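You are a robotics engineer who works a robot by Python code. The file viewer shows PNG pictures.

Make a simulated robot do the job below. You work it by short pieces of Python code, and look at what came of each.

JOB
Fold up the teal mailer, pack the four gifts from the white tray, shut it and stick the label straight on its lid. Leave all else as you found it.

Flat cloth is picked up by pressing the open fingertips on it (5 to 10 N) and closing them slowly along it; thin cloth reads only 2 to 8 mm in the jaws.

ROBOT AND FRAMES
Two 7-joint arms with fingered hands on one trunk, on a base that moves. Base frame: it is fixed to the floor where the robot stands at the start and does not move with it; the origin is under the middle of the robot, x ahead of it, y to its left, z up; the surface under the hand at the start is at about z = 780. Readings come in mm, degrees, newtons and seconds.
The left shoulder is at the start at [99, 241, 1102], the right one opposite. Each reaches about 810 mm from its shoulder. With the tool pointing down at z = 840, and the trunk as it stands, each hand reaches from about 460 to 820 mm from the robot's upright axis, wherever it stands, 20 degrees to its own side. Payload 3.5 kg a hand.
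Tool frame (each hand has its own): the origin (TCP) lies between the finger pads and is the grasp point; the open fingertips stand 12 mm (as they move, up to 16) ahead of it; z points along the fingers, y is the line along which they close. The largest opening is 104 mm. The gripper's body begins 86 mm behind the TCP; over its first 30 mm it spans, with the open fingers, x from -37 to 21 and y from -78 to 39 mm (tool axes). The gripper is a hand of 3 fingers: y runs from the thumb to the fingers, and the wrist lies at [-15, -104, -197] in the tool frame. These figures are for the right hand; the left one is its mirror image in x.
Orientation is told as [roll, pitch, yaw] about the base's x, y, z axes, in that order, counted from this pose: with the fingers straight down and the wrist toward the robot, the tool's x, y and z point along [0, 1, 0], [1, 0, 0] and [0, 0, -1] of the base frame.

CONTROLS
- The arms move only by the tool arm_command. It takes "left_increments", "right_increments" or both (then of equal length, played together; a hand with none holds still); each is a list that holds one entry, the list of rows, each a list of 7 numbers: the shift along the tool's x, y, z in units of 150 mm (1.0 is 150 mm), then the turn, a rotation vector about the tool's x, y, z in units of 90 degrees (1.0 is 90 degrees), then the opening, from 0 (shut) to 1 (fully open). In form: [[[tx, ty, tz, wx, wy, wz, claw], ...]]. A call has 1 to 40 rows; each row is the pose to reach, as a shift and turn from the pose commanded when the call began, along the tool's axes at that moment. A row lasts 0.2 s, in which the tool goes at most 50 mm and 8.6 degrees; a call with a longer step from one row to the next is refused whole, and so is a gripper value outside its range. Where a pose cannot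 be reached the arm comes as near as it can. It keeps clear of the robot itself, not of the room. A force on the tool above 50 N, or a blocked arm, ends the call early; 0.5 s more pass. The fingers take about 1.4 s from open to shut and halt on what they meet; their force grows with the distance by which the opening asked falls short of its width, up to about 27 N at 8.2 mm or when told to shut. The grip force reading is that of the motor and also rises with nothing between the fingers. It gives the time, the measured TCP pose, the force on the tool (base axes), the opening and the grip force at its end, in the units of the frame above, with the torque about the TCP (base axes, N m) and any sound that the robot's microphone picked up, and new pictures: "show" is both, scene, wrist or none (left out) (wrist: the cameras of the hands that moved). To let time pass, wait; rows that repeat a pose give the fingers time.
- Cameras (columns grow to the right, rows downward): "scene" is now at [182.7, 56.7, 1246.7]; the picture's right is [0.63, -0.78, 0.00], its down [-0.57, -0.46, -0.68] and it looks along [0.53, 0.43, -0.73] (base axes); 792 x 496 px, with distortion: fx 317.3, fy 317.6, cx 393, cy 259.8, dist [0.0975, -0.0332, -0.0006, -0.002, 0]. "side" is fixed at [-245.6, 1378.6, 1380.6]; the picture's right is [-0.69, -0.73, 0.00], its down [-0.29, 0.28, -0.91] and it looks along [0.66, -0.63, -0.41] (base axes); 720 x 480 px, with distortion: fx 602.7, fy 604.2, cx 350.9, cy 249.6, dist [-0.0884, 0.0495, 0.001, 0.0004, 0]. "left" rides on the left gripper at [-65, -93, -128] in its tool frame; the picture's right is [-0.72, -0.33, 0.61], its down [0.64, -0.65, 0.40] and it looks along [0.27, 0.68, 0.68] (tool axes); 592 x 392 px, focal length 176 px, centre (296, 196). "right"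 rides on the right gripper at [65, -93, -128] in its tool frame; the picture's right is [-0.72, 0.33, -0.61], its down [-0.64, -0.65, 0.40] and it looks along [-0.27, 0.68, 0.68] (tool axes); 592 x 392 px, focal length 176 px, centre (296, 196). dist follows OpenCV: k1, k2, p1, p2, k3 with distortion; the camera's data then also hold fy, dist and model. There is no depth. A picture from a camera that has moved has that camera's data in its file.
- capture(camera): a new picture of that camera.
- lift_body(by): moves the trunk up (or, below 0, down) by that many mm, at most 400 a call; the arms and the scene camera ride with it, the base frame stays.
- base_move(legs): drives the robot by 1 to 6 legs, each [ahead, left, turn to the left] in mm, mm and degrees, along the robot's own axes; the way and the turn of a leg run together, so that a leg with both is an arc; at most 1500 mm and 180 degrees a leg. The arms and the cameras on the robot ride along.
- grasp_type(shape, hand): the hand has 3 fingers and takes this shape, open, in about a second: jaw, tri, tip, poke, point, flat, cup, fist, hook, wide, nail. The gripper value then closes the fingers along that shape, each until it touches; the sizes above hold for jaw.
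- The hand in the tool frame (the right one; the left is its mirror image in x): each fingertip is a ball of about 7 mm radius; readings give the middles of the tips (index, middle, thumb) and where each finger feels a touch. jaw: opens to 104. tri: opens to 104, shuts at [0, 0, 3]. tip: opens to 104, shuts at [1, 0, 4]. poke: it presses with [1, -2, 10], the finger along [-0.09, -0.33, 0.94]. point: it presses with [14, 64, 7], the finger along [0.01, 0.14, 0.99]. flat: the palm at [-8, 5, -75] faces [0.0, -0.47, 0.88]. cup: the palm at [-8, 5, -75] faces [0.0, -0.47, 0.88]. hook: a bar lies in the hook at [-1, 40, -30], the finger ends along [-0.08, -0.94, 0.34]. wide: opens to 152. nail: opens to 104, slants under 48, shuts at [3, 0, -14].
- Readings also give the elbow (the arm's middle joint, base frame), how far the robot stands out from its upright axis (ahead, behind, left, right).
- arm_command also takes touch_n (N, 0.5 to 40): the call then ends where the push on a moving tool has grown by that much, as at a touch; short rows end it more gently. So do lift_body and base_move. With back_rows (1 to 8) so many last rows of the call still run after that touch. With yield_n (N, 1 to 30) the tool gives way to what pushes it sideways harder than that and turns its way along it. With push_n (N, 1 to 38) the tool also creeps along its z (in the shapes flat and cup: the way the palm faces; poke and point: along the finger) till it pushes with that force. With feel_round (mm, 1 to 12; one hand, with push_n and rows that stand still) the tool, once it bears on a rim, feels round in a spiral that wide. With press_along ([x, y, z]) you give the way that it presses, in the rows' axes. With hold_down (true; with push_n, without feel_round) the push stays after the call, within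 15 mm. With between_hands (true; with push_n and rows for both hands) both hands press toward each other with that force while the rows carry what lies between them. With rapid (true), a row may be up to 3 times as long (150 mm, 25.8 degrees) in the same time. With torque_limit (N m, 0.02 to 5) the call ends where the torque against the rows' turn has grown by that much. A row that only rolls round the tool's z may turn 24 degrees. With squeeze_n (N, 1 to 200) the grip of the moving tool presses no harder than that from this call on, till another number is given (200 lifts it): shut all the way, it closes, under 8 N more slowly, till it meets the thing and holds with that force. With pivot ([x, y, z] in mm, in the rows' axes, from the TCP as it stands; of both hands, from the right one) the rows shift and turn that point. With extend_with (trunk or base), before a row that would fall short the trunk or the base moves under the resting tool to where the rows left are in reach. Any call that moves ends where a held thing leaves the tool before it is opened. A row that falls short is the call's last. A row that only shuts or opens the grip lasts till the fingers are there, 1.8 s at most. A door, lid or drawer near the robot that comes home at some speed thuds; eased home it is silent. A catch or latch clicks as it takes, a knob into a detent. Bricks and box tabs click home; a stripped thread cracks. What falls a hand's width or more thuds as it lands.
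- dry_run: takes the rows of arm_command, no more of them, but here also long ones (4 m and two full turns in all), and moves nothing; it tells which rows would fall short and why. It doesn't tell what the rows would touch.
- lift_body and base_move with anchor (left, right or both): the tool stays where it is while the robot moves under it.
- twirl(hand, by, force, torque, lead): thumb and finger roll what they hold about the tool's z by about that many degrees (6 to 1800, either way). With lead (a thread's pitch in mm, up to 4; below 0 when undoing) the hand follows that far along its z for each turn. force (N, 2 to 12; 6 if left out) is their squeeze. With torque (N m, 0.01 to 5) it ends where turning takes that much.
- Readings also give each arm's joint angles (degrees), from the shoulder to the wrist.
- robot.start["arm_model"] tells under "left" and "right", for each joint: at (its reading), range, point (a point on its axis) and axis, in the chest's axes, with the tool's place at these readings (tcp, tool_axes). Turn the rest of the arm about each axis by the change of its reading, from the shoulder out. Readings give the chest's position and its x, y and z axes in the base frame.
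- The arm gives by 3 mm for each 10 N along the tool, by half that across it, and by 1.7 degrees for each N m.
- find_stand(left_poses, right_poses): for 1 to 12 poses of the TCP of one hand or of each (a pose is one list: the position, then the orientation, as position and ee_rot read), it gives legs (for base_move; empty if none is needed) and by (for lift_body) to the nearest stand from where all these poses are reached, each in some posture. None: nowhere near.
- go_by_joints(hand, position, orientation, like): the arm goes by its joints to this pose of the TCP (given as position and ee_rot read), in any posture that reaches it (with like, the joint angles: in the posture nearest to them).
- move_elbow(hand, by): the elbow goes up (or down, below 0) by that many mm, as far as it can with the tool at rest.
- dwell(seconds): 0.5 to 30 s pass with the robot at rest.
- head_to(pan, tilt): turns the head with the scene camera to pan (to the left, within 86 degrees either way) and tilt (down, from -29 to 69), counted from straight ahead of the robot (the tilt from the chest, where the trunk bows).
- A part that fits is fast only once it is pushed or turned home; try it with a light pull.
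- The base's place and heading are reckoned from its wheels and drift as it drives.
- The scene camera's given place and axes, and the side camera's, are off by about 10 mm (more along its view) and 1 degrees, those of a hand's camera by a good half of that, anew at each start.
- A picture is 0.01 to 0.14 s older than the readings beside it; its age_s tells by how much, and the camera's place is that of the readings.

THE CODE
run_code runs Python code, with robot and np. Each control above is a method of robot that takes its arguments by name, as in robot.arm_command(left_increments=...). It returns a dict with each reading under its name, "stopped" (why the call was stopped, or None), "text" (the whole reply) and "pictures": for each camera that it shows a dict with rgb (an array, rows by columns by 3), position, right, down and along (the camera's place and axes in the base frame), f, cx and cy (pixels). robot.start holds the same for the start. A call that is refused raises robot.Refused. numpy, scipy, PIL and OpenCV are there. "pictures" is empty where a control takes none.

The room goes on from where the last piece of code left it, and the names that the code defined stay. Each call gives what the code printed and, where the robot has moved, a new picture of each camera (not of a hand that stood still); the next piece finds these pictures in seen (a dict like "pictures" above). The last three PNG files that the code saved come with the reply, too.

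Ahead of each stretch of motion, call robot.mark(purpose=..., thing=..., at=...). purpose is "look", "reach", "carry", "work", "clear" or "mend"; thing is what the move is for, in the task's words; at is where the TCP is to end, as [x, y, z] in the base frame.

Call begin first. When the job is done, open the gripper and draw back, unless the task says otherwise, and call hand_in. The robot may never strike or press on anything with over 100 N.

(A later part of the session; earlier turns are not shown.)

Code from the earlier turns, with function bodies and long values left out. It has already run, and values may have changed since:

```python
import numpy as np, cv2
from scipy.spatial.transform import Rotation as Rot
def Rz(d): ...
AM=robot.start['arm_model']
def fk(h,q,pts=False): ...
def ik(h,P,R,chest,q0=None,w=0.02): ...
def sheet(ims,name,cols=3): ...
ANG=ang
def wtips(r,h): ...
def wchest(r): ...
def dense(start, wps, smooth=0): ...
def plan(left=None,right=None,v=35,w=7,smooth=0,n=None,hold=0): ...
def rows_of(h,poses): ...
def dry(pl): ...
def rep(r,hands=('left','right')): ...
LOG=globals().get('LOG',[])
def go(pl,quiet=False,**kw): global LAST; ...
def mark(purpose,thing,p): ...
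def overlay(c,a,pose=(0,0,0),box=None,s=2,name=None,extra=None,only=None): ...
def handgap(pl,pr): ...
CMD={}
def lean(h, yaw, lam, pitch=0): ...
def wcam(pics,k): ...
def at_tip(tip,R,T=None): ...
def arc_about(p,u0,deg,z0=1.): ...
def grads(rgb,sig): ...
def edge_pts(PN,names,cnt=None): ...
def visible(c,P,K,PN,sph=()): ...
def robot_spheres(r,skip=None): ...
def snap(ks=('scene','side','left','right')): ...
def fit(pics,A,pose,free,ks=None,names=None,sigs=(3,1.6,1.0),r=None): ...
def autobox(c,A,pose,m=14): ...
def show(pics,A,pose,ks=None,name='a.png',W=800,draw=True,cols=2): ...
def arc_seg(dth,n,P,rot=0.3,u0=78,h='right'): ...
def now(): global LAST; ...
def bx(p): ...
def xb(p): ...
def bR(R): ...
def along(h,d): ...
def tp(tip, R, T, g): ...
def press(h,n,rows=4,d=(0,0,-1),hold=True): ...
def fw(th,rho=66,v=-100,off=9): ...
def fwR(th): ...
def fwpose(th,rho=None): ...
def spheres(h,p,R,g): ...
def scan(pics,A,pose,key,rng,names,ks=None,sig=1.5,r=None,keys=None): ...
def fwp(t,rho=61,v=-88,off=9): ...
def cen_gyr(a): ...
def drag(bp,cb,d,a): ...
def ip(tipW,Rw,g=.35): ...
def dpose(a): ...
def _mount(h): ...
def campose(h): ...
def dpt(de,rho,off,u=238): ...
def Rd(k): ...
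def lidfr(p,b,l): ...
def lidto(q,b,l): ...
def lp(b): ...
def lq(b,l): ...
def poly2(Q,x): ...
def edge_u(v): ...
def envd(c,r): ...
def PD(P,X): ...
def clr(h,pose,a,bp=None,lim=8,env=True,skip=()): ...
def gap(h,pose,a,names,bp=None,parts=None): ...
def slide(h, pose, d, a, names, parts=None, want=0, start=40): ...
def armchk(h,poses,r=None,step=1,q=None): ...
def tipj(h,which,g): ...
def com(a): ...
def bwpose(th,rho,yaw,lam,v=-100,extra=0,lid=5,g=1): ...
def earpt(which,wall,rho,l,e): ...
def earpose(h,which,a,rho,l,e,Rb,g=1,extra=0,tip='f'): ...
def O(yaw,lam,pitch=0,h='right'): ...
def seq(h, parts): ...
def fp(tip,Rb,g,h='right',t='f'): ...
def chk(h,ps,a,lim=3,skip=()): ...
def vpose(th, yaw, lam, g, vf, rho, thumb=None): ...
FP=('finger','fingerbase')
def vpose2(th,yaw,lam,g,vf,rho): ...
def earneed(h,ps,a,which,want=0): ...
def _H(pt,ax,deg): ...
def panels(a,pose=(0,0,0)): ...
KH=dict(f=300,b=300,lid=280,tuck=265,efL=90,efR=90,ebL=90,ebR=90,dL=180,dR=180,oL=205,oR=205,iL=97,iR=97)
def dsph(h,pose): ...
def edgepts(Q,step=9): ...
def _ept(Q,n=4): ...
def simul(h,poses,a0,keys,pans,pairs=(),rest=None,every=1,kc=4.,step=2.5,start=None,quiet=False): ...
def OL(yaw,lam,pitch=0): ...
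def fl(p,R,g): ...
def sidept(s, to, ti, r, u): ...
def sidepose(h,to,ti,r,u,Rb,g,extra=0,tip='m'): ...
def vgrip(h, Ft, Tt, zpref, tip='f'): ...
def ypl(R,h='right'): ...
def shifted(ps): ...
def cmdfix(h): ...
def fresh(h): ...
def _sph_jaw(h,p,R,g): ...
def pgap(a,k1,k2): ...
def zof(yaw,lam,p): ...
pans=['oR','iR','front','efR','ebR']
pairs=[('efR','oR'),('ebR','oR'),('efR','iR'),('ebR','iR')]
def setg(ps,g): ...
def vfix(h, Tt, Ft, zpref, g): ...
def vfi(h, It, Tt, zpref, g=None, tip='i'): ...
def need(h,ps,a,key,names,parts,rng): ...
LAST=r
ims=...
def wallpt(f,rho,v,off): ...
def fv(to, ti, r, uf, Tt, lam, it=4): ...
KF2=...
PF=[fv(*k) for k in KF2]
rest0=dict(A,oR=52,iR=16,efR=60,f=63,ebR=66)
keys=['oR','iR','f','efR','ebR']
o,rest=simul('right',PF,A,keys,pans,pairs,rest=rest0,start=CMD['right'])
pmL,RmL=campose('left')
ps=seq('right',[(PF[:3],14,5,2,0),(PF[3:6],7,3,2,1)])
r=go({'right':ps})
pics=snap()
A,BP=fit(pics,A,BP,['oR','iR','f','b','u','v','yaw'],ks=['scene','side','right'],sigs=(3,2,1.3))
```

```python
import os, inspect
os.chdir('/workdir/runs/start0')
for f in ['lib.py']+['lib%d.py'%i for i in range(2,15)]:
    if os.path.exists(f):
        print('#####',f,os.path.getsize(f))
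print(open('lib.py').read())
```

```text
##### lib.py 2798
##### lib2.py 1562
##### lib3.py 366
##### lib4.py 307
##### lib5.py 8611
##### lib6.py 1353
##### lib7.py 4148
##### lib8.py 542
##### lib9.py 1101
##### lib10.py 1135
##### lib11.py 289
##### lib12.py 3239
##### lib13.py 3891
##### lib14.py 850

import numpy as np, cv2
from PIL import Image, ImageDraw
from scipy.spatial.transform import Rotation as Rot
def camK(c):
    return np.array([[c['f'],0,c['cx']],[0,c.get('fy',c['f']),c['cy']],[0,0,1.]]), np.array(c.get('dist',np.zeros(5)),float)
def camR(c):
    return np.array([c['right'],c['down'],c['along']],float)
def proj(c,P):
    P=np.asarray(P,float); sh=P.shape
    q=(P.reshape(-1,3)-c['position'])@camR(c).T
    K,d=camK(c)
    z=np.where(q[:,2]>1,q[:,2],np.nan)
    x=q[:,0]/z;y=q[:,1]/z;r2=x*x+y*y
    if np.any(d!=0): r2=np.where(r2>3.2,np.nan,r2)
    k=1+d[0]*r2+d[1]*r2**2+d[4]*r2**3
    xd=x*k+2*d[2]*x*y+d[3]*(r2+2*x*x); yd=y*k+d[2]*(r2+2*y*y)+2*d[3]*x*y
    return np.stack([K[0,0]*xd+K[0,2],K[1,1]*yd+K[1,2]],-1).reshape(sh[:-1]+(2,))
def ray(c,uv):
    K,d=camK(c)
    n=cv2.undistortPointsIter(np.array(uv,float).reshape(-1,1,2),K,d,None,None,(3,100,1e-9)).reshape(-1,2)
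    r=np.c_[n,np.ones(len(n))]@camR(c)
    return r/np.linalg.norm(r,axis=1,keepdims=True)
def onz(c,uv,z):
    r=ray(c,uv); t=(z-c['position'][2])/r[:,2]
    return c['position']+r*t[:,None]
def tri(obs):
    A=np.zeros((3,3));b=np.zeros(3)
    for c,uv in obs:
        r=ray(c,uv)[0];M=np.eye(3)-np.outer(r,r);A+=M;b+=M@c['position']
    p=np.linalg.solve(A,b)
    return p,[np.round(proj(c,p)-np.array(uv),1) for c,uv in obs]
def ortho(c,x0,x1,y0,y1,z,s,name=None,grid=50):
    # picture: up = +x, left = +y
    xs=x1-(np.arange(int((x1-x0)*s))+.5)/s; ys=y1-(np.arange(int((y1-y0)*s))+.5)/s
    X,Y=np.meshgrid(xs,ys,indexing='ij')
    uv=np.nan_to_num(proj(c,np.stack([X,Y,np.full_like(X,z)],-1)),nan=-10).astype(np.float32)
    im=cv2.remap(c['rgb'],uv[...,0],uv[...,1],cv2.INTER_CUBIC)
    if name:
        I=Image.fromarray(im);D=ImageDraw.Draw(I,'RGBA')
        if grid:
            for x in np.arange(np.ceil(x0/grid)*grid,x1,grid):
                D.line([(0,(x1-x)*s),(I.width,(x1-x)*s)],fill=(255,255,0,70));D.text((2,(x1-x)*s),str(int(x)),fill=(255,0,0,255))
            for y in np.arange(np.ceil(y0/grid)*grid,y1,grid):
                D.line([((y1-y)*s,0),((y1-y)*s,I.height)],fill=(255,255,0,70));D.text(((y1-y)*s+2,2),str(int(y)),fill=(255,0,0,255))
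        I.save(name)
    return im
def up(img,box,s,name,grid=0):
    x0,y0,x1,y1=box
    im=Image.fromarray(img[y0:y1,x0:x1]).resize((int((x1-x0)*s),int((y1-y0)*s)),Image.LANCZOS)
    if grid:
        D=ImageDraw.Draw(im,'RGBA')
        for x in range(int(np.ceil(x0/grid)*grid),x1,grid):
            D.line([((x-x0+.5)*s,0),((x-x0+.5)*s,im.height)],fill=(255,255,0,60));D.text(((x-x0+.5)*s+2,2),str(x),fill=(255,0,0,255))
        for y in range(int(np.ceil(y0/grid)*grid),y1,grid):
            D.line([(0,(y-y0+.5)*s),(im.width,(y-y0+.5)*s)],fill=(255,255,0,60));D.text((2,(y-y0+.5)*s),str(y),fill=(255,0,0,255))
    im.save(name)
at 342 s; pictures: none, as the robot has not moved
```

```python
pics=snap()
print(A,BP)
show(pics,A,BP,draw=False,name='b.png')
show(pics,A,BP,name='a.png')
```

```text
{'f': 88.4, 'efL': -6.0, 'dR': 45.0, 'b': 80.8, 'lid': 2.0, 'efR': 91.0, 'ebR': 91.0, 'ebL': 64.1, 'dL': 0.0, 'oR': 87.6, 'iR': 61.6} [-99.03, -24.46, 0.25]
at 342 s; pictures: b.png, a.png
```

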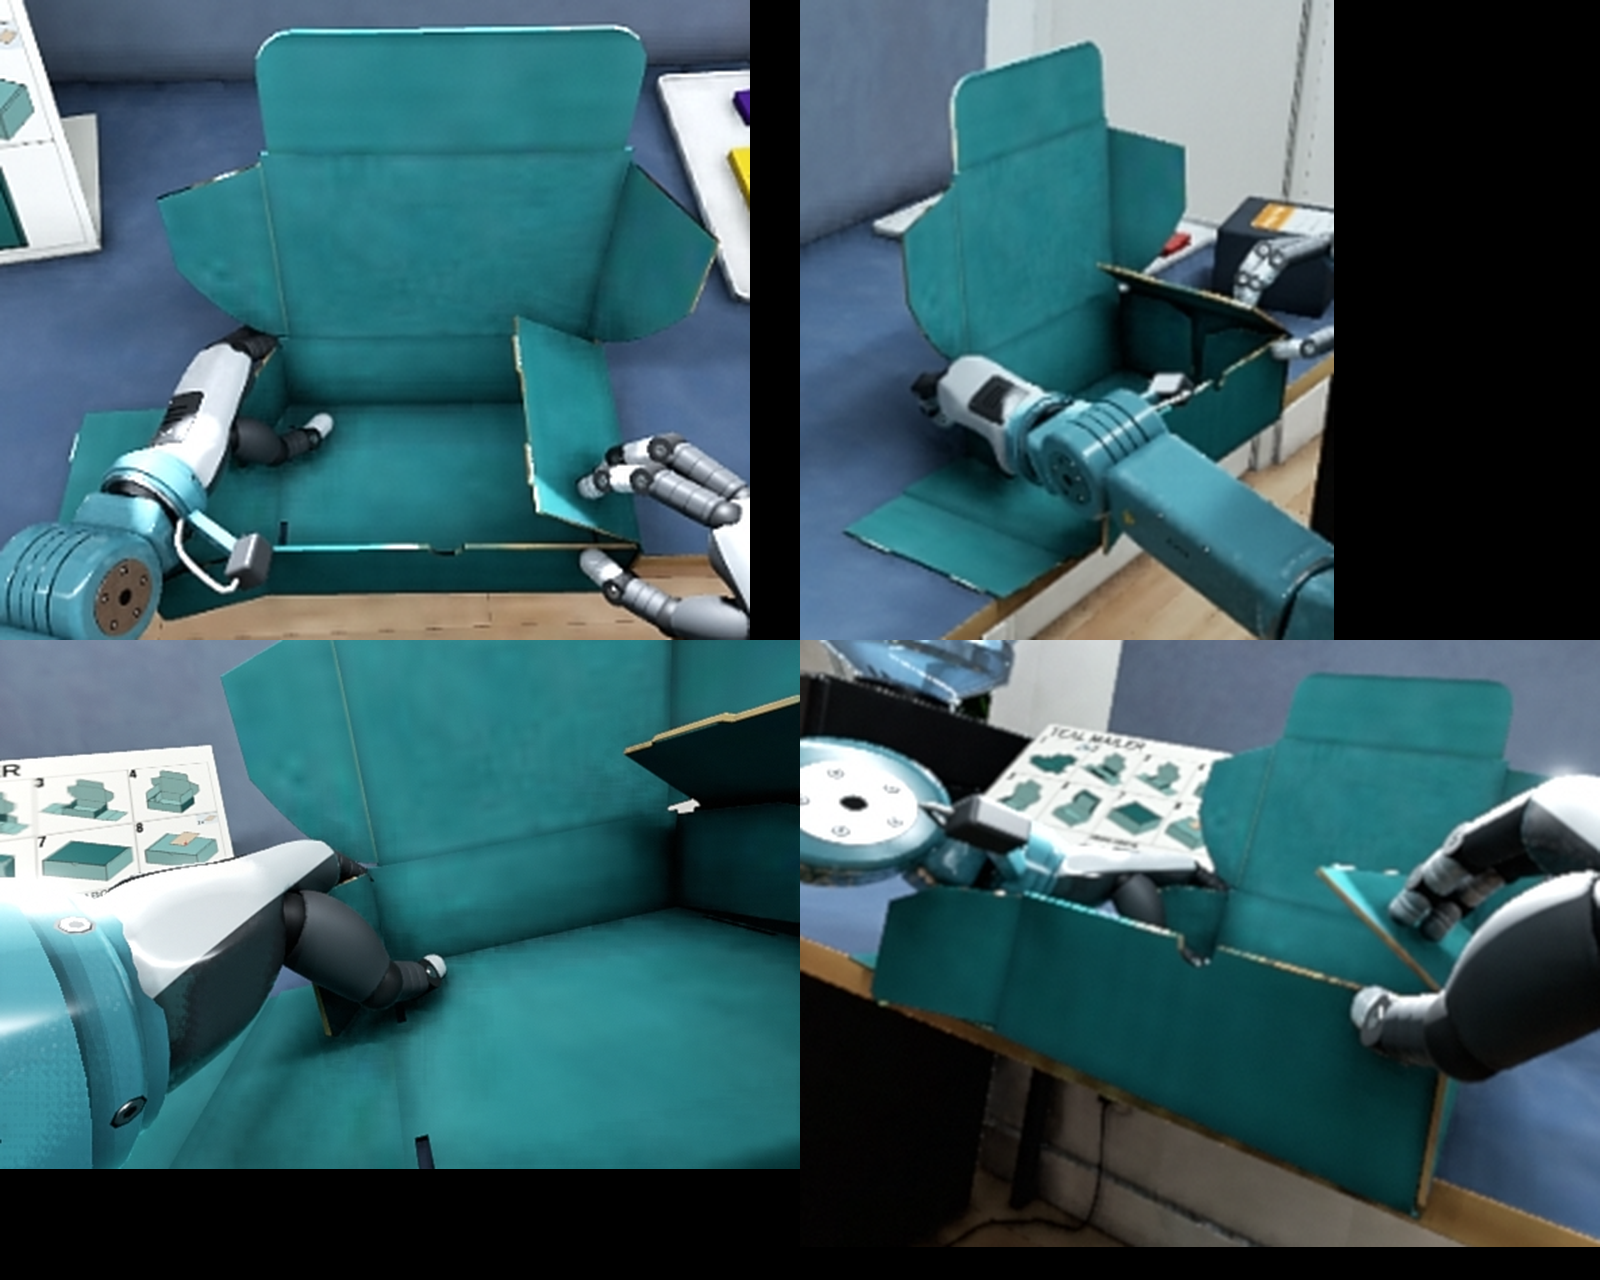

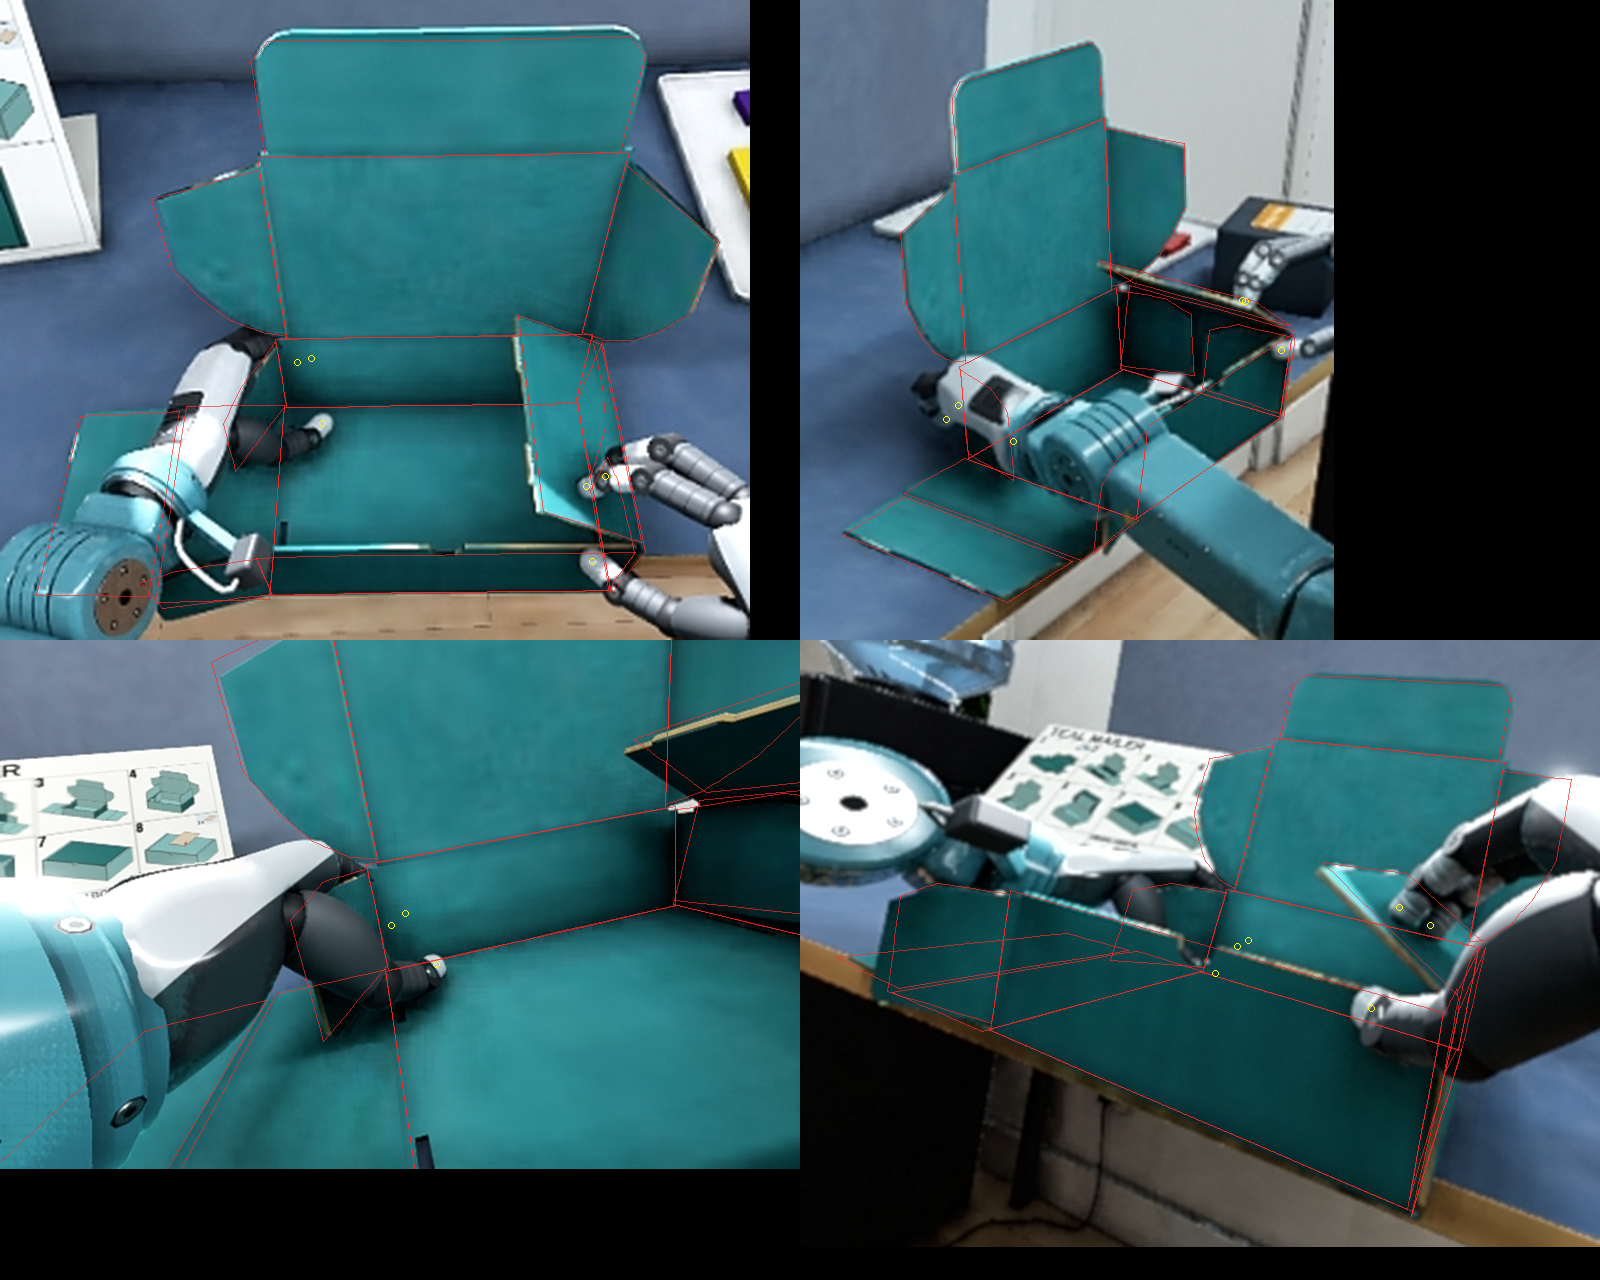

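```python
print(LAST['text'])
for L_ in LOG[-8:]:
    print(L_['clock'],L_['right_grip_width'],L_['right_grasp_force'],np.round(L_['right_fingertips'],1).tolist(),[ (k,L_[k]) for k in L_ if 'touch' in k],np.round(np.array(L_['right_ft_force'])@Rz(ANG),1))
for i,p in enumerate(PF):
    print(i,np.round(xb(p[0])),round(p[2],2),np.round(ypl(p[1],'right')),[np.round(xb(p[0]+p[1]@tipj('right',k,p[2]))).tolist() for k in 'imt'])
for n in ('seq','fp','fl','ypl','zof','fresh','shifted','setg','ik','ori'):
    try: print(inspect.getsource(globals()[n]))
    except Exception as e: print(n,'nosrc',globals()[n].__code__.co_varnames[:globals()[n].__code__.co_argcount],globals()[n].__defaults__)
print(KH,FP)
```

```text
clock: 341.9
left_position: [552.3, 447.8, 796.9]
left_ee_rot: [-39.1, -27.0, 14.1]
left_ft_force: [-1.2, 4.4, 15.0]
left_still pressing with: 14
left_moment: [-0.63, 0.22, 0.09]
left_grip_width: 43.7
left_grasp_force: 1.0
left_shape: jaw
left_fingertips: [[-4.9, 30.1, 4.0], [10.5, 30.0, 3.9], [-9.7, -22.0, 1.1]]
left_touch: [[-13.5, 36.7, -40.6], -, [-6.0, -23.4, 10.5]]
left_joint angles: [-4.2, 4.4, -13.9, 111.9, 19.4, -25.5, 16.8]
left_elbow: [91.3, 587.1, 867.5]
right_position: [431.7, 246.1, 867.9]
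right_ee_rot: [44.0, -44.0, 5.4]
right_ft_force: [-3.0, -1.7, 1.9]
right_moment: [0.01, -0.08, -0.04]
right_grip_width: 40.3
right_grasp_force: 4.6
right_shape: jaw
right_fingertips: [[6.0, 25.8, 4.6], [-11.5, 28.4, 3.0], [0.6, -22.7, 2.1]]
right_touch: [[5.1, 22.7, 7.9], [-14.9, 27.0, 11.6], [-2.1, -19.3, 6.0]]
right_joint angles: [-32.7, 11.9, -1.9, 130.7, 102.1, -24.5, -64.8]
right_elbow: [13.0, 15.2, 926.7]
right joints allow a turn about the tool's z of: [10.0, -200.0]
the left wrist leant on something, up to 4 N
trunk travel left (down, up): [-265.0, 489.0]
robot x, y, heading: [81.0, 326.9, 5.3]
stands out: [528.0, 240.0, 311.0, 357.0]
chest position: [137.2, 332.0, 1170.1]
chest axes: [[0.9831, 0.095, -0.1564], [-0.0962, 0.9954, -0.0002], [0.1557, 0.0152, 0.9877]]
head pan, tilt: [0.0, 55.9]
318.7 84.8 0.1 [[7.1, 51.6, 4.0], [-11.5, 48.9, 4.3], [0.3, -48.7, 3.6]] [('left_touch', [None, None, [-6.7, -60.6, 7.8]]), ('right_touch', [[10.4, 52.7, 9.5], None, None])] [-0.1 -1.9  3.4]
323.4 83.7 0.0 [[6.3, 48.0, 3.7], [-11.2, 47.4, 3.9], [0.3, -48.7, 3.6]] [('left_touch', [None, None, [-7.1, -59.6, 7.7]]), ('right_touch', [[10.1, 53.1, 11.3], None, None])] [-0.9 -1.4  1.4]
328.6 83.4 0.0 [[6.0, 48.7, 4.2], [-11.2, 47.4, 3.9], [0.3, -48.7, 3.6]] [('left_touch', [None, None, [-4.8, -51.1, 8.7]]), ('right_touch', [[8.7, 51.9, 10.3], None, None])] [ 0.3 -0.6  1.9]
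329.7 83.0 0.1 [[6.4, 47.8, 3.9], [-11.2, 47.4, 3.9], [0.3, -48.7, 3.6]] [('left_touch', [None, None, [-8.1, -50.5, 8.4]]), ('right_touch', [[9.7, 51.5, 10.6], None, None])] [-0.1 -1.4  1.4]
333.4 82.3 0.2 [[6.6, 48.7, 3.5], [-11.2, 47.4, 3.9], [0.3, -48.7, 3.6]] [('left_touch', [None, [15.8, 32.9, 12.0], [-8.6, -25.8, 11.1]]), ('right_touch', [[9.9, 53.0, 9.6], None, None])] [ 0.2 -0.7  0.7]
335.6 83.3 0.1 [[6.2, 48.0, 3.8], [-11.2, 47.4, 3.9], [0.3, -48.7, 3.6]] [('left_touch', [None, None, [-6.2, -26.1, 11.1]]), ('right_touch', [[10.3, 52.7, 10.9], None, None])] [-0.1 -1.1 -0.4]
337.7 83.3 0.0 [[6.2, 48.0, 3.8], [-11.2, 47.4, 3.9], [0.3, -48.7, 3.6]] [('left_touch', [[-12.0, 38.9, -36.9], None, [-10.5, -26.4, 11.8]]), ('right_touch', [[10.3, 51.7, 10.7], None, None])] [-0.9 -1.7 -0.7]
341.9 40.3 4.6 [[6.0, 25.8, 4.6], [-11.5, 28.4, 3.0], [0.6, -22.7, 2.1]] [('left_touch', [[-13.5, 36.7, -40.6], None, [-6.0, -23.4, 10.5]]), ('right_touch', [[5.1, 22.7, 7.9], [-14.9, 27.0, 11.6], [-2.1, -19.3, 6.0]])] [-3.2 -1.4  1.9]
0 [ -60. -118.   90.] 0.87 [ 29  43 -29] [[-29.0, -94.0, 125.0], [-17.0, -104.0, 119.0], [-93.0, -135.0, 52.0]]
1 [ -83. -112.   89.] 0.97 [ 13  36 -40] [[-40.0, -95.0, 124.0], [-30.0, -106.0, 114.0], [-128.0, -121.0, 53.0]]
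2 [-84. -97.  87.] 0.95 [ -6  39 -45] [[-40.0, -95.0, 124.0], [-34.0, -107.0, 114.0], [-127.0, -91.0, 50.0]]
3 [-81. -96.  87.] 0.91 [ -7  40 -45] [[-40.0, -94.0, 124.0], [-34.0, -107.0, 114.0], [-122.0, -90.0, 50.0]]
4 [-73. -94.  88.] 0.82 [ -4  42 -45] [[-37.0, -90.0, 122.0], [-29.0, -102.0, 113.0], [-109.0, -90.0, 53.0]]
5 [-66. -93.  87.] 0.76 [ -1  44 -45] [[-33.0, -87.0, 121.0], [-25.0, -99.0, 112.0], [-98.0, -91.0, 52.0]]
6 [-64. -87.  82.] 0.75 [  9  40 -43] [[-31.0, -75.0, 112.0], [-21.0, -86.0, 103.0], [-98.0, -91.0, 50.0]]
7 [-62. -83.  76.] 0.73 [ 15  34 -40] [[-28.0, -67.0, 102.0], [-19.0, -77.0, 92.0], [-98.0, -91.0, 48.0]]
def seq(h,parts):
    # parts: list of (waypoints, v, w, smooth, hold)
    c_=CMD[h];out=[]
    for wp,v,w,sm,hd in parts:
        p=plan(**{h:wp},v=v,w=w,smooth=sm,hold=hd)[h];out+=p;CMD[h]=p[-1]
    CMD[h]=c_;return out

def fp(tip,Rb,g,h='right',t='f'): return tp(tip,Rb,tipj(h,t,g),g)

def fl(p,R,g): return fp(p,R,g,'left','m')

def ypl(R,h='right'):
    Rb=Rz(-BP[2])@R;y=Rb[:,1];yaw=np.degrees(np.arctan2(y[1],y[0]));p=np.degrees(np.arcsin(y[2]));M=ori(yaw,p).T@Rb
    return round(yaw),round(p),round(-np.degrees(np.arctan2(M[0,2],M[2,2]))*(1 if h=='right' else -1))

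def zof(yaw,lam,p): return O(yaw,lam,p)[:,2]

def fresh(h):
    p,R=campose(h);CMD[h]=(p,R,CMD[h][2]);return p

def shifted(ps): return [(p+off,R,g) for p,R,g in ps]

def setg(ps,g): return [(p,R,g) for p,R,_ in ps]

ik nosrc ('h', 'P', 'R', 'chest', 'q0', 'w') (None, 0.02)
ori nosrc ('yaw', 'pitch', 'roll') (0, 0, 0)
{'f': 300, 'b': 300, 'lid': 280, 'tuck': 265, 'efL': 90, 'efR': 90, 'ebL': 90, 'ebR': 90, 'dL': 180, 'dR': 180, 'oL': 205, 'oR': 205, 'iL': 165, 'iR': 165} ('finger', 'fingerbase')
at 342 s; pictures: none, as the robot has not moved
```

```python
print(AM['right']['range'])
ch=wchest(LAST);q0=np.array(LAST['right_joint angles'])
for yaw,lam,pt in [(90,0,0),(90,20,0),(90,-20,0),(70,0,0),(70,-20,0),(90,0,20),(90,-20,20),(70,0,20),(70,-20,20),(90,0,37),(90,-20,37),(70,-20,37),(70,0,37),(50,-30,37),(90,20,37)]:
    ps=tp((-30,-115,48 if pt<30 else 72),O(yaw,lam,pt),(0,0,0),.1)
    d=dense(CMD['right'],[ps]);q=q0.copy();em=0
    for p,R,g in d[::12]+[d[-1]]:
        q,e=ik('right',p,R,ch,q);em=max(em,e)
    P_,RR,J,A_=fk('right',q,True);J=ch[0]+J@ch[1].T
    pl_=plan(right=[ps],v=45,w=8)
    r=robot.dry_run(right_increments=rows_of('right',pl_['right']))
    print((yaw,lam,pt),np.round(q).astype(int),round(e,1),round(em,1),'elb',np.round(J[3]),'wr',np.round(J[5]),'|',r['text'][:230].replace('\n',' / '))
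```

```text
[[-66.0, 170.0], [-23.0, 147.0], [-147.0, 147.0], [2.0, 144.0], [-164.0, 164.0], [-115.0, 115.0], [-172.0, 172.0]]
(90, 0, 0) [ 31  39 -33 118  73 -83 -43] 0.0 0.0 elb [-319. -418.  169.] wr [-113. -244.  245.] | every row is in reach / right fingertips at the last pose, as now bent (base frame): [[462.0, 252.0, 824.0], [479.0, 257.0, 825.0], [472.0, 205.0, 826.0]]
(90, 20, 0) [ 16  40 -26 132  56 -73 -50] 0.0 0.0 elb [-377. -425.  153.] wr [-181. -244.  238.] | every row is in reach / right fingertips at the last pose, as now bent (base frame): [[464.0, 253.0, 822.0], [479.0, 257.0, 829.0], [473.0, 205.0, 826.0]]
(90, -20, 0) [ 41  34 -38 100  86 -93 -40] 0.0 0.0 elb [-276. -395.  177.] wr [ -46. -244.  228.] | every row is in reach / right fingertips at the last pose, as now bent (base frame): [[461.0, 252.0, 826.0], [477.0, 257.0, 821.0], [472.0, 205.0, 826.0]]
(70, 0, 0) [ 21  35 -25 126  58 -82 -25] 0.0 0.0 elb [-355. -405.  144.] wr [-150. -243.  245.] | every row is in reach / right fingertips at the last pose, as now bent (base frame): [[471.0, 254.0, 824.0], [488.0, 253.0, 825.0], [465.0, 206.0, 826.0]]
(70, -20, 0) [ 30  36 -29 110  78 -85 -24] 0.0 0.0 elb [-318. -409.  162.] wr [ -87. -265.  228.] | every row is in reach / right fingertips at the last pose, as now bent (base frame): [[470.0, 254.0, 826.0], [487.0, 253.0, 821.0], [464.0, 206.0, 826.0]]
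(90, 0, 20) [ 20  41 -23 111  92 -72 -62] 0.0 0.0 elb [-361. -430.  162.] wr [-113. -305.  198.] | every row is in reach / right fingertips at the last pose, as now bent (base frame): [[462.0, 252.0, 833.0], [479.0, 257.0, 835.0], [472.0, 207.0, 819.0]]
(90, -20, 20) [ 33  35 -30  93 101 -88 -58] 0.0 0.0 elb [-305. -404.  165.] wr [ -46. -299.  182.] | every row is in reach / right fingertips at the last pose, as now bent (base frame): [[461.0, 251.0, 835.0], [477.0, 258.0, 831.0], [472.0, 207.0, 819.0]]
(70, 0, 20) [  7  42 -16 123  77 -58 -44] 0.0 0.0 elb [-412. -436.  156.] wr [-170. -301.  198.] | every row is in reach / right fingertips at the last pose, as now bent (base frame): [[471.0, 254.0, 833.0], [488.0, 252.0, 835.0], [465.0, 208.0, 819.0]]
(70, -20, 20) [ 20  40 -22 107  96 -70 -45] 0.0 0.0 elb [-362. -429.  160.] wr [-106. -318.  182.] | every row is in reach / right fingertips at the last pose, as now bent (base frame): [[470.0, 253.0, 835.0], [487.0, 254.0, 831.0], [465.0, 208.0, 819.0]]
(90, 0, 37) [ 15  37 -14 105 108 -74 -76] 0.0 0.0 elb [-381. -418.  146.] wr [-113. -342.  167.] | every row is in reach / right fingertips at the last pose, as now bent (base frame): [[463.0, 250.0, 864.0], [479.0, 253.0, 867.0], [472.0, 211.0, 837.0]]
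(90, -20, 37) [ 29  33 -23  87 113 -91 -69] 0.0 0.0 elb [-319. -395.  153.] wr [ -46. -331.  153.] | every row is in reach / right fingertips at the last pose, as now bent (base frame): [[462.0, 248.0, 866.0], [477.0, 255.0, 864.0], [471.0, 211.0, 837.0]]
(70, -20, 37) [ 13  37 -14 103 111 -71 -62] 0.0 0.0 elb [-387. -419.  146.] wr [-117. -348.  153.] | every row is in reach / right fingertips at the last pose, as now bent (base frame): [[469.0, 250.0, 866.0], [487.0, 251.0, 864.0], [466.0, 211.0, 837.0]]
(70, 0, 37) [ -1  39  -7 119  99 -53 -66] 0.0 0.0 elb [-447. -426.  148.] wr [-183. -335.  167.] | every row is in reach / right fingertips at the last pose, as now bent (base frame): [[471.0, 251.0, 864.0], [488.0, 249.0, 867.0], [466.0, 212.0, 837.0]]
(50, -30, 37) [  3  37  -9 109 110 -58 -54] 0.0 0.0 elb [-430. -419.  142.] wr [-159. -351.  140.] | every row is in reach / right fingertips at the last pose, as now bent (base frame): [[477.0, 249.0, 867.0], [493.0, 246.0, 863.0], [460.0, 214.0, 838.0]]
(90, 20, 37) [ -1  36  -5 117 102 -59 -86] 0.0 0.0 elb [-449. -414.  139.] wr [-181. -338.  161.] | every row is in reach / right fingertips at the last pose, as now bent (base frame): [[464.0, 251.0, 863.0], [480.0, 251.0, 870.0], [473.0, 211.0, 837.0]]
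at 342 s; pictures: scene, side
```

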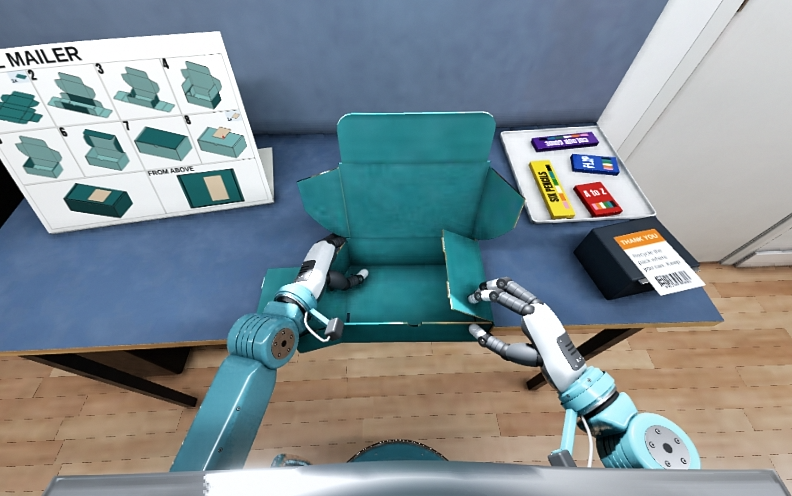

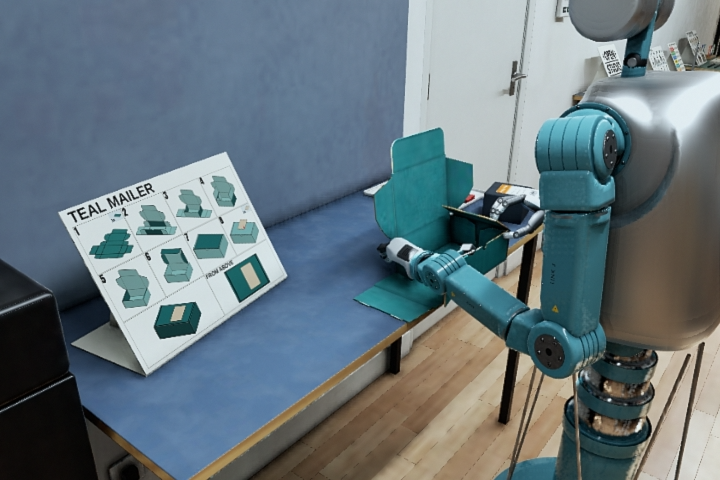

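```python
A['f']=89.;A['oR']=89.
off=cmdfix('right')-CMD['right'][0]
g=.86
KS=[(70,30,-38,O(4,-43,42)),(84,32,-30,O(16,-36,36)),(89,33,-28,O(45,-20,31)),(90,33,-28,O(82,0,31))]
PS=[sidepose('right',90,ti,r,u,Rb,g,extra=-2,tip='f') for ti,r,u,Rb in KS]
# dense keys so that fingertips stay on the wall
def interp_keys(KS,n):
    out=[]
    for a,b in zip(KS[:-1],KS[1:]):
        w=Rot.from_matrix(a[-1].T@b[-1]).as_rotvec()
        for t in np.arange(1,n+1)/n:
            out.append(tuple(x*(1-t)+y*t for x,y in zip(a[:-1],b[:-1]))+(a[-1]@Rot.from_rotvec(w*t).as_matrix(),))
    return [KS[0]]+out
KK=interp_keys(KS,3)
PS=[sidepose('right',90,ti,r,u,Rb,g,extra=-2,tip='f') for ti,r,u,Rb in KK]
for k,p in zip(KK,PS):
    a=dict(A,oR=90,iR=k[0],f=80)
    print(np.round(xb(p[0])),ypl(p[1]),[np.round(xb(p[0]+p[1]@tipj('right',t,p[2]))).astype(int).tolist() for t in 'imt'],clr('right',p,a,lim=10))
armchk('right',PS,step=3)
print(handgap(CMD['left'],PS[-1]),handgap(CMD['left'],PS[0]))
```

```text
cmd right [[-163.1, -117.3, 87.6], [-162.8, -116.6, 87.7], [-163.3, -116.9, 87.8]] was [-164.2 -118.2   86.9]
[-80. -92.  69.] (4, 42, -43) [[-42, -83, 105], [-34, -95, 96], [-117, -93, 32]] {'finger/iR': -2.0}
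[-77. -93.  69.] (8, 40, -40) [[-40, -81, 103], [-31, -92, 94], [-116, -97, 33]] {'finger/iR': -2.0}
[-75. -94.  68.] (12, 38, -38) [[-37, -79, 101], [-28, -90, 93], [-115, -101, 34]] {'finger/iR': -2.0}
[-73. -95.  68.] (16, 36, -36) [[-35, -77, 99], [-25, -89, 91], [-113, -105, 35]] {'finger/iR': -2.0}
[ -70. -102.   67.] (26, 35, -30) [[-35, -77, 97], [-24, -87, 90], [-108, -119, 35]] {'finger/iR': -2.0}
[ -66. -108.   67.] (36, 33, -25) [[-35, -76, 95], [-23, -86, 89], [-102, -132, 37]] {'finger/iR': -2.0}
[ -62. -113.   68.] (45, 31, -20) [[-35, -76, 94], [-21, -85, 88], [-93, -143, 39]] {'finger/iR': -2.0}
[ -54. -119.   66.] (57, 32, -13) [[-36, -77, 92], [-20, -84, 88], [-78, -155, 36]] {'finger/iR': -2.0}
[ -46. -123.   65.] (70, 32, -7) [[-36, -78, 90], [-20, -83, 88], [-61, -163, 34]] {'finger/iR': -2.0}
[ -37. -126.   64.] (82, 31, 0) [[-36, -79, 88], [-20, -82, 88], [-43, -170, 35]] {'finger/iR': -2.0}
0 [-178. -117.   69.] [-33  14  -1 128 105 -29 -66] 0.0 elb [-607. -310.  150.] wr [-334. -275.   98.] env 164 table
3 [-172. -120.   68.] [-27  25  -2 131  86 -29 -41] 0.0 elb [-571. -366.  149.] wr [-302. -292.  128.] env 154 table
6 [-160. -138.   68.] [-12  39  -4 128  88 -45 -39] 0.0 elb [-491. -428.  157.] wr [-231. -325.  169.] env 116 label
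9 [-135. -151.   64.] [  8  40 -11 113 101 -67 -68] 0.0 elb [-410. -432.  153.] wr [-146. -342.  180.] env 71 disp
(160.9, 'cam', 'finger') (162.7, 'cam', 'finger')
at 342 s; pictures: scene, side
```

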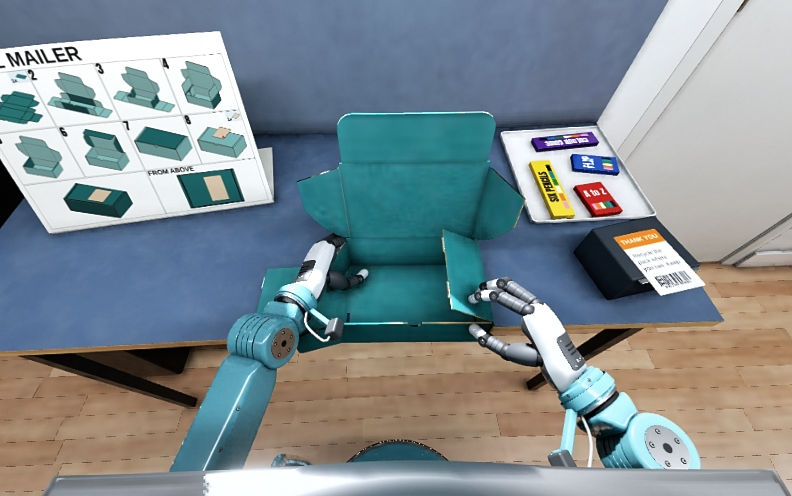

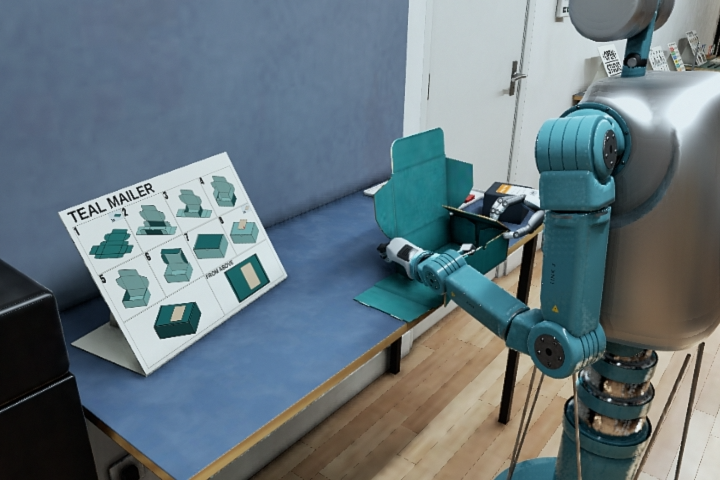

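```python
CMD['right']=(CMD['right'][0]+off,CMD['right'][1],CMD['right'][2])
first=[(p,R,g) for p,R,_ in plan(right=[PS[0]],n=4)['right']]
c_=CMD['right'];CMD['right']=PS[0];rest_=plan(right=PS[1:],v=14,w=6.5,hold=0)['right'];CMD['right']=c_
pl={'right':first+rest_}
print(len(pl['right']))
mark('work','teal mailer: right side wall',PS[-1][0])
r=go(pl,squeeze_n=6)
pics=snap();A['iR']=88;A['f']=83
A,BP=fit(pics,A,BP,['u','v','yaw','f','b','oR','iR'],sigs=(2.5,1.4))
show(pics,A,BP)
```

```text
16
t 345.6 stopped: None | right joints allow a turn about the tool's z of: [100.0, -160.0]
  right p [-135.9 -150.9   64.9] err [-0.5 -0.   0.5] 0.2 F [ 0.1 -0.7  3. ] M [ 0.15 -0.06 -0.01] w 89.8 0.1 {'right_touch': [[6.1, 48.9, 10.0], [-10.9, 52.4, 10.3], None]}
     tips [[-135.0, -103.7, 88.1], [-119.0, -106.0, 87.6], [-142.0, -194.1, 35.2]] q [9, 43, -13, 113, 103, -64, -68] elb [-405. -442.  162.]
fit {'f': 88.9, 'efL': -6.0, 'dR': 45.0, 'b': 80.9, 'lid': 2.0, 'efR': 91.0, 'ebR': 91.0, 'ebL': 64.1, 'dL': 0.0, 'oR': 88.3, 'iR': 93.0} [-98.35, -26.07, -0.18] 1167
at 346 s; pictures: scene, right, side, a.png
```

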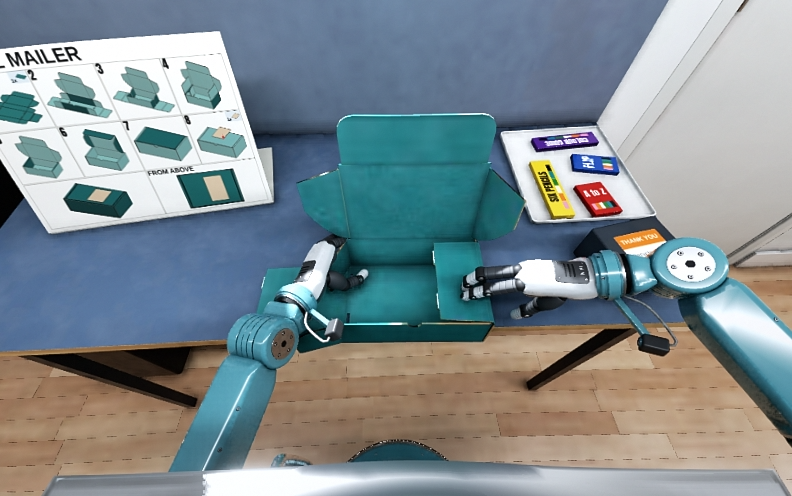

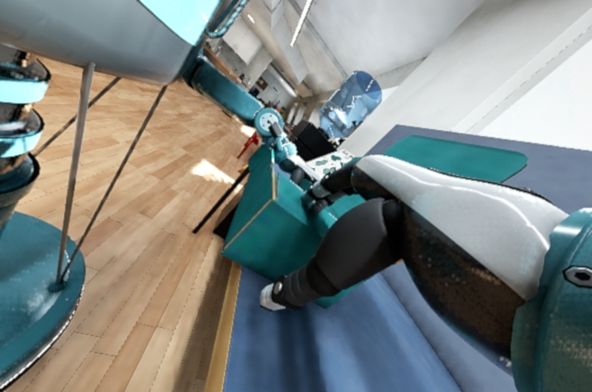

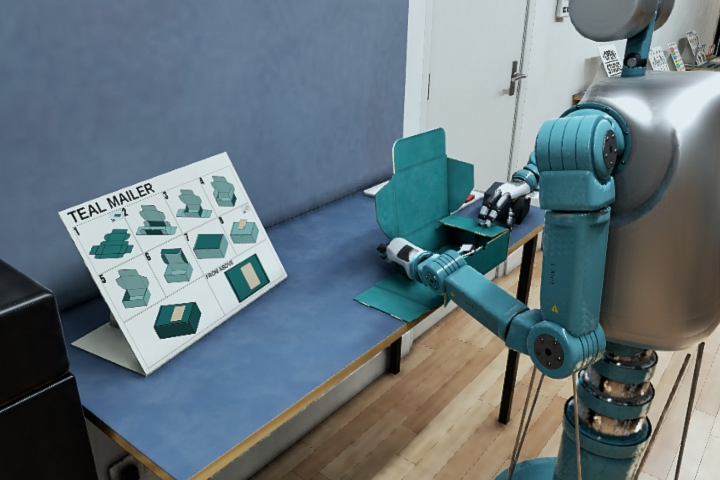

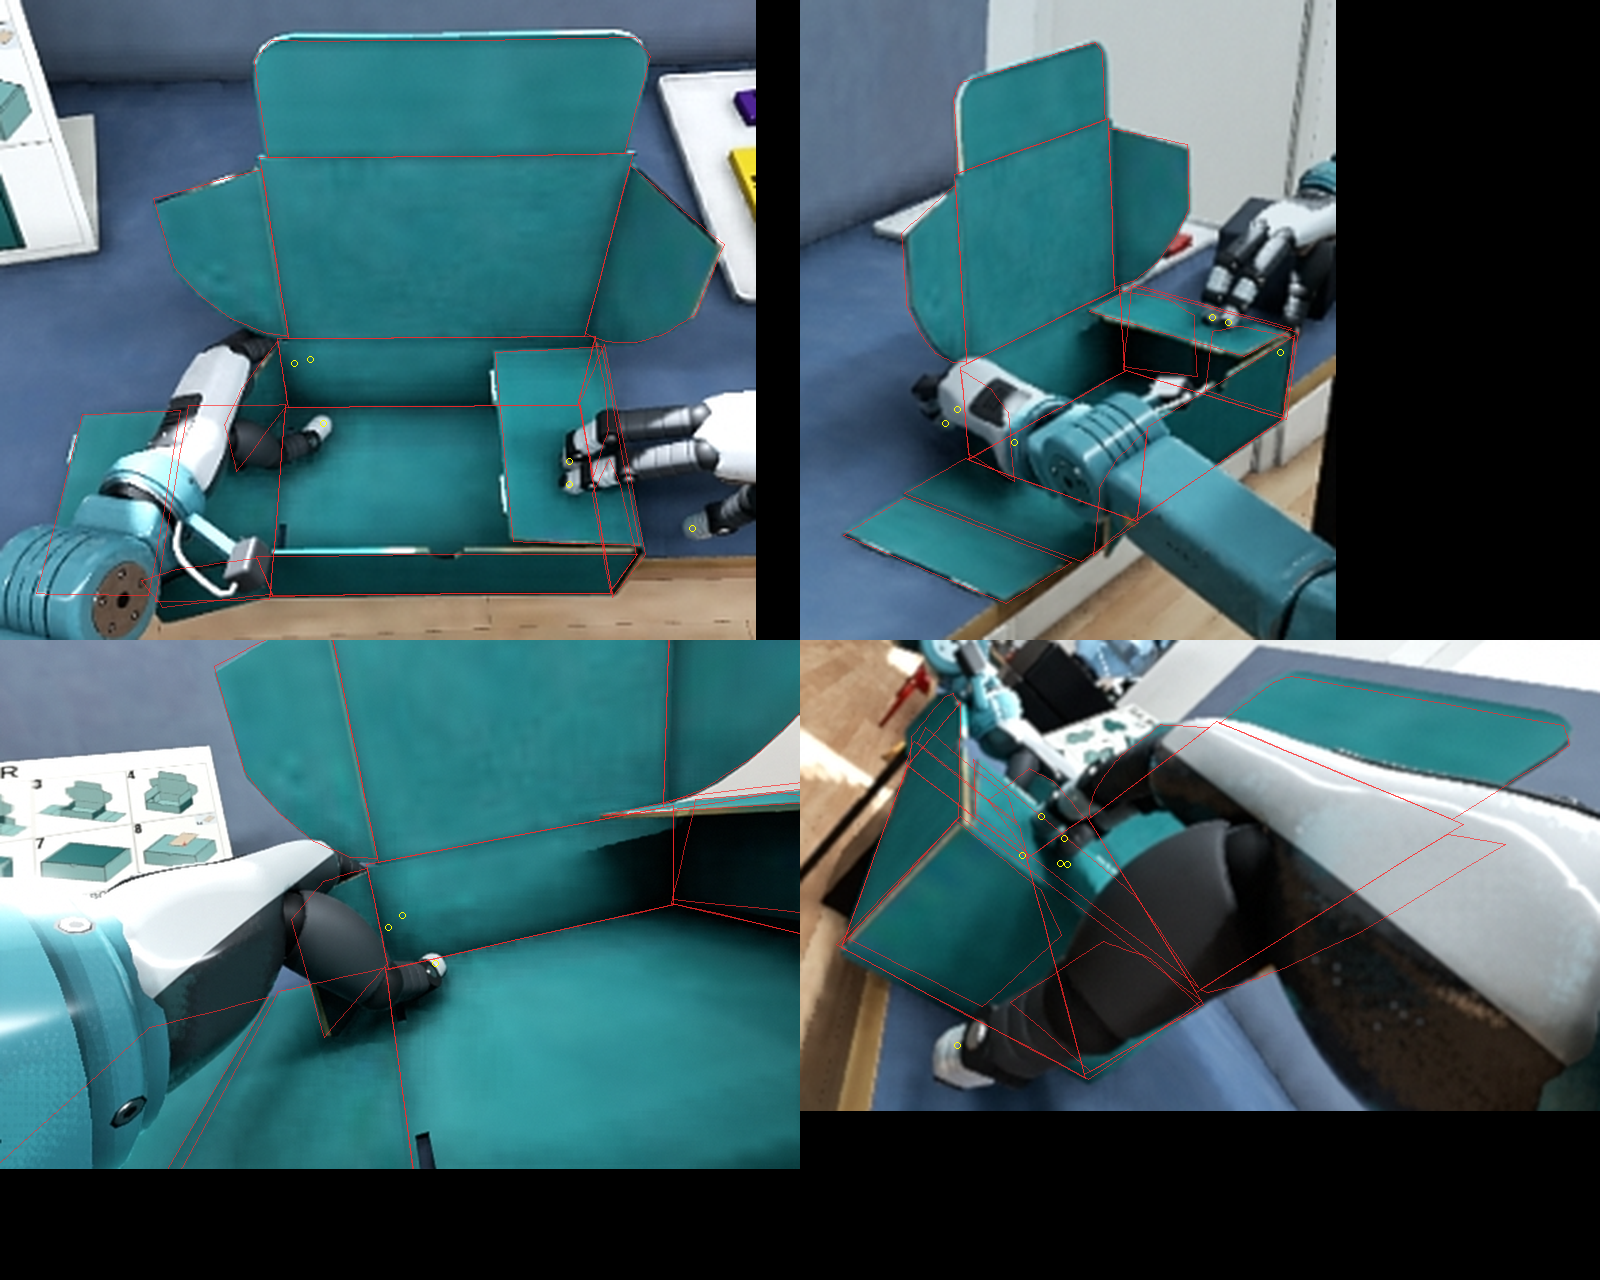

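```python
def rollpose(h,ti,r,zt,u=-28,ut=None,lam=0,to=89,tg=0):
    s=1 if h=='left' else -1
    p,m=sidept(s,to,ti,r,u);F=p+m*8.3;Tt=np.array([u-3 if ut is None else ut,s*(117+77*np.cos(np.radians(to))*zt/77+9+tg),zt]);y=F-Tt
    yaw=np.degrees(np.arctan2(y[1],y[0]));pt=np.degrees(np.arcsin(y[2]/np.linalg.norm(y)))
    return vgrip(h,F,Tt,lean(h,yaw,lam,pt)[:,2])
KB=[(93,33,53,4),(105,33,54,0),(120,33,53,0),(135,33,51,0),(150,33,49,0),(162,33,47,0),(172,33,46,0),(180,33,45,0)]
PB=[rollpose('right',ti,r_,zt,u=-28,ut=-28-6*(180-ti)/87,tg=tg) for ti,r_,zt,tg in KB]
for k,p in zip(KB,PB):
    a=dict(A,oR=89,iR=k[0])
    print(k[0],np.round(xb(p[0])),round(p[2],2),ypl(p[1]),[np.round(xb(p[0]+p[1]@tipj('right',t,p[2]))).astype(int).tolist() for t in 'imt'],clr('right',p,a,lim=4))
armchk('right',PB,step=3)
```

```text
93 [ -32. -108.   73.] 0.44 (86, 37, 2) [[-36, -81, 89], [-20, -82, 89], [-34, -131, 53]] {'finger/iR': -0.2}
105 [ -32. -105.   70.] 0.38 (87, 31, 2) [[-36, -80, 81], [-20, -81, 81], [-33, -127, 54]] {'thumb/oR': 0.3, 'finger/iR': -0.0}
120 [ -31. -105.   65.] 0.33 (88, 24, 1) [[-36, -81, 72], [-19, -81, 72], [-32, -127, 53]] {'thumb/oR': 0.3, 'finger/iR': 0.0}
135 [ -31. -106.   60.] 0.28 (89, 17, 1) [[-36, -84, 63], [-19, -84, 63], [-31, -127, 51]] {'thumb/efR': 4.0, 'thumb/oR': 0.3, 'finger/iR': 0.1}
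150 [ -30. -108.   55.] 0.22 (91, 12, 1) [[-36, -89, 56], [-19, -89, 55], [-30, -127, 49]] {'thumb/efR': 4.0, 'thumb/oR': 0.3, 'finger/iR': 0.0}
162 [ -30. -111.   52.] 0.16 (92, 8, 1) [[-36, -95, 51], [-19, -94, 50], [-29, -127, 47]] {'thumb/efR': 3.9, 'thumb/oR': 0.3, 'finger/iR': -0.1}
172 [ -30. -113.   50.] 0.11 (94, 5, 0) [[-36, -100, 47], [-20, -99, 47], [-29, -127, 46]] {'thumb/efR': 3.9, 'thumb/oR': 0.3, 'finger/iR': -0.4}
180 [ -29. -116.   48.] 0.07 (96, 4, 0) [[-36, -105, 45], [-20, -103, 45], [-28, -127, 45]] {'thumb/efR': 3.9, 'finger/efR': 0.9, 'thumb/oR': 0.3, 'finger/iR': -0.7}
0 [-131. -134.   73.] [ 10  39 -14 110 107 -66 -74] 0.0 elb [-401. -427.  151.] wr [-137. -336.  169.] env 61 disp
3 [-130. -132.   60.] [ 22  42 -24 116  88 -71 -56] 0.0 elb [-356. -434.  166.] wr [-120. -291.  217.] env 111 disp
6 [-128. -139.   50.] [ 30  40 -32 115  80 -80 -50] 0.0 elb [-323. -426.  173.] wr [-106. -260.  237.] env 123 label
7 [-128. -142.   48.] [ 32  40 -33 115  80 -81 -52] 0.0 elb [-317. -424.  175.] wr [-101. -257.  238.] env 122 label
at 346 s; pictures: none, as the robot has not moved
```

```python
mark('work','teal mailer: right side wall',PB[5][0])
r=go(plan(right=[PB[0]],n=5),squeeze_n=8)
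if r['right_grip_width']>38:
    r=go(plan(right=[(p,R,g_-.015) for p,R,g_ in PB[1:6]],v=5,w=4),squeeze_n=7)
print(r['right_fingertips'])
pics=snap();A['iR']=160
A,BP=fit(pics,A,BP,['u','v','yaw','f','b','oR','iR'],sigs=(2.5,1.4))
show(pics,A,BP)
```

```text
t 347.1 stopped: None | right joints allow a turn about the tool's z of: [140.0, -150.0]
  right p [-132.7 -134.2   73.6] err [-1.6 -0.5  0.1] 0.5 F [-0.8  0.3  2.9] M [ 0.09 -0.02 -0.01] w 60.1 8.0 {'right_touch': [[5.8, 35.2, 9.8], [-6.7, 39.5, 12.5], None]}
     tips [[-136.1, -100.6, 92.5], [-119.3, -102.0, 93.3], [-134.7, -158.4, 49.6]] q [10, 40, -14, 110, 107, -66, -74] elb [-400. -429.  148.]
t 349.7 stopped: stopped in row 9 (right hand): the held thing left the tool; the commanded pose is now the measured one | right joints allow a turn about the tool's z of: [130.0, -170.0] / stopped in row 9 (right hand): the held thing left the tool; the commanded pose is now the measured one
  right p [-129.8 -132.6   56. ] err [0. 0. 0.] 0.0 F [0.6 2.  2.3] M [ 0.04 -0.    0.01] w 35.8 5.1 {'right_touch': [[6.0, 19.1, 6.4], [-11.6, 20.0, 7.4], [0.6, -14.1, 2.9]]}
     tips [[-135.8, -107.2, 56.2], [-119.4, -107.0, 58.0], [-128.9, -153.0, 49.9]] q [27, 42, -30, 116, 84, -74, -52] elb [-337. -431.  170.]
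[[5.5, 25.1, 4.6], [-10.9, 25.3, 3.0], [-0.4, -21.2, 2.1]]
fit {'f': 87.2, 'efL': -6.0, 'dR': 45.0, 'b': 83.2, 'lid': 2.0, 'efR': 91.0, 'ebR': 91.0, 'ebL': 64.1, 'dL': 0.0, 'oR': 86.6, 'iR': 159.4} [-98.0, -26.71, 0.23] 1143
at 350 s; pictures: scene, right, side, a.png
```

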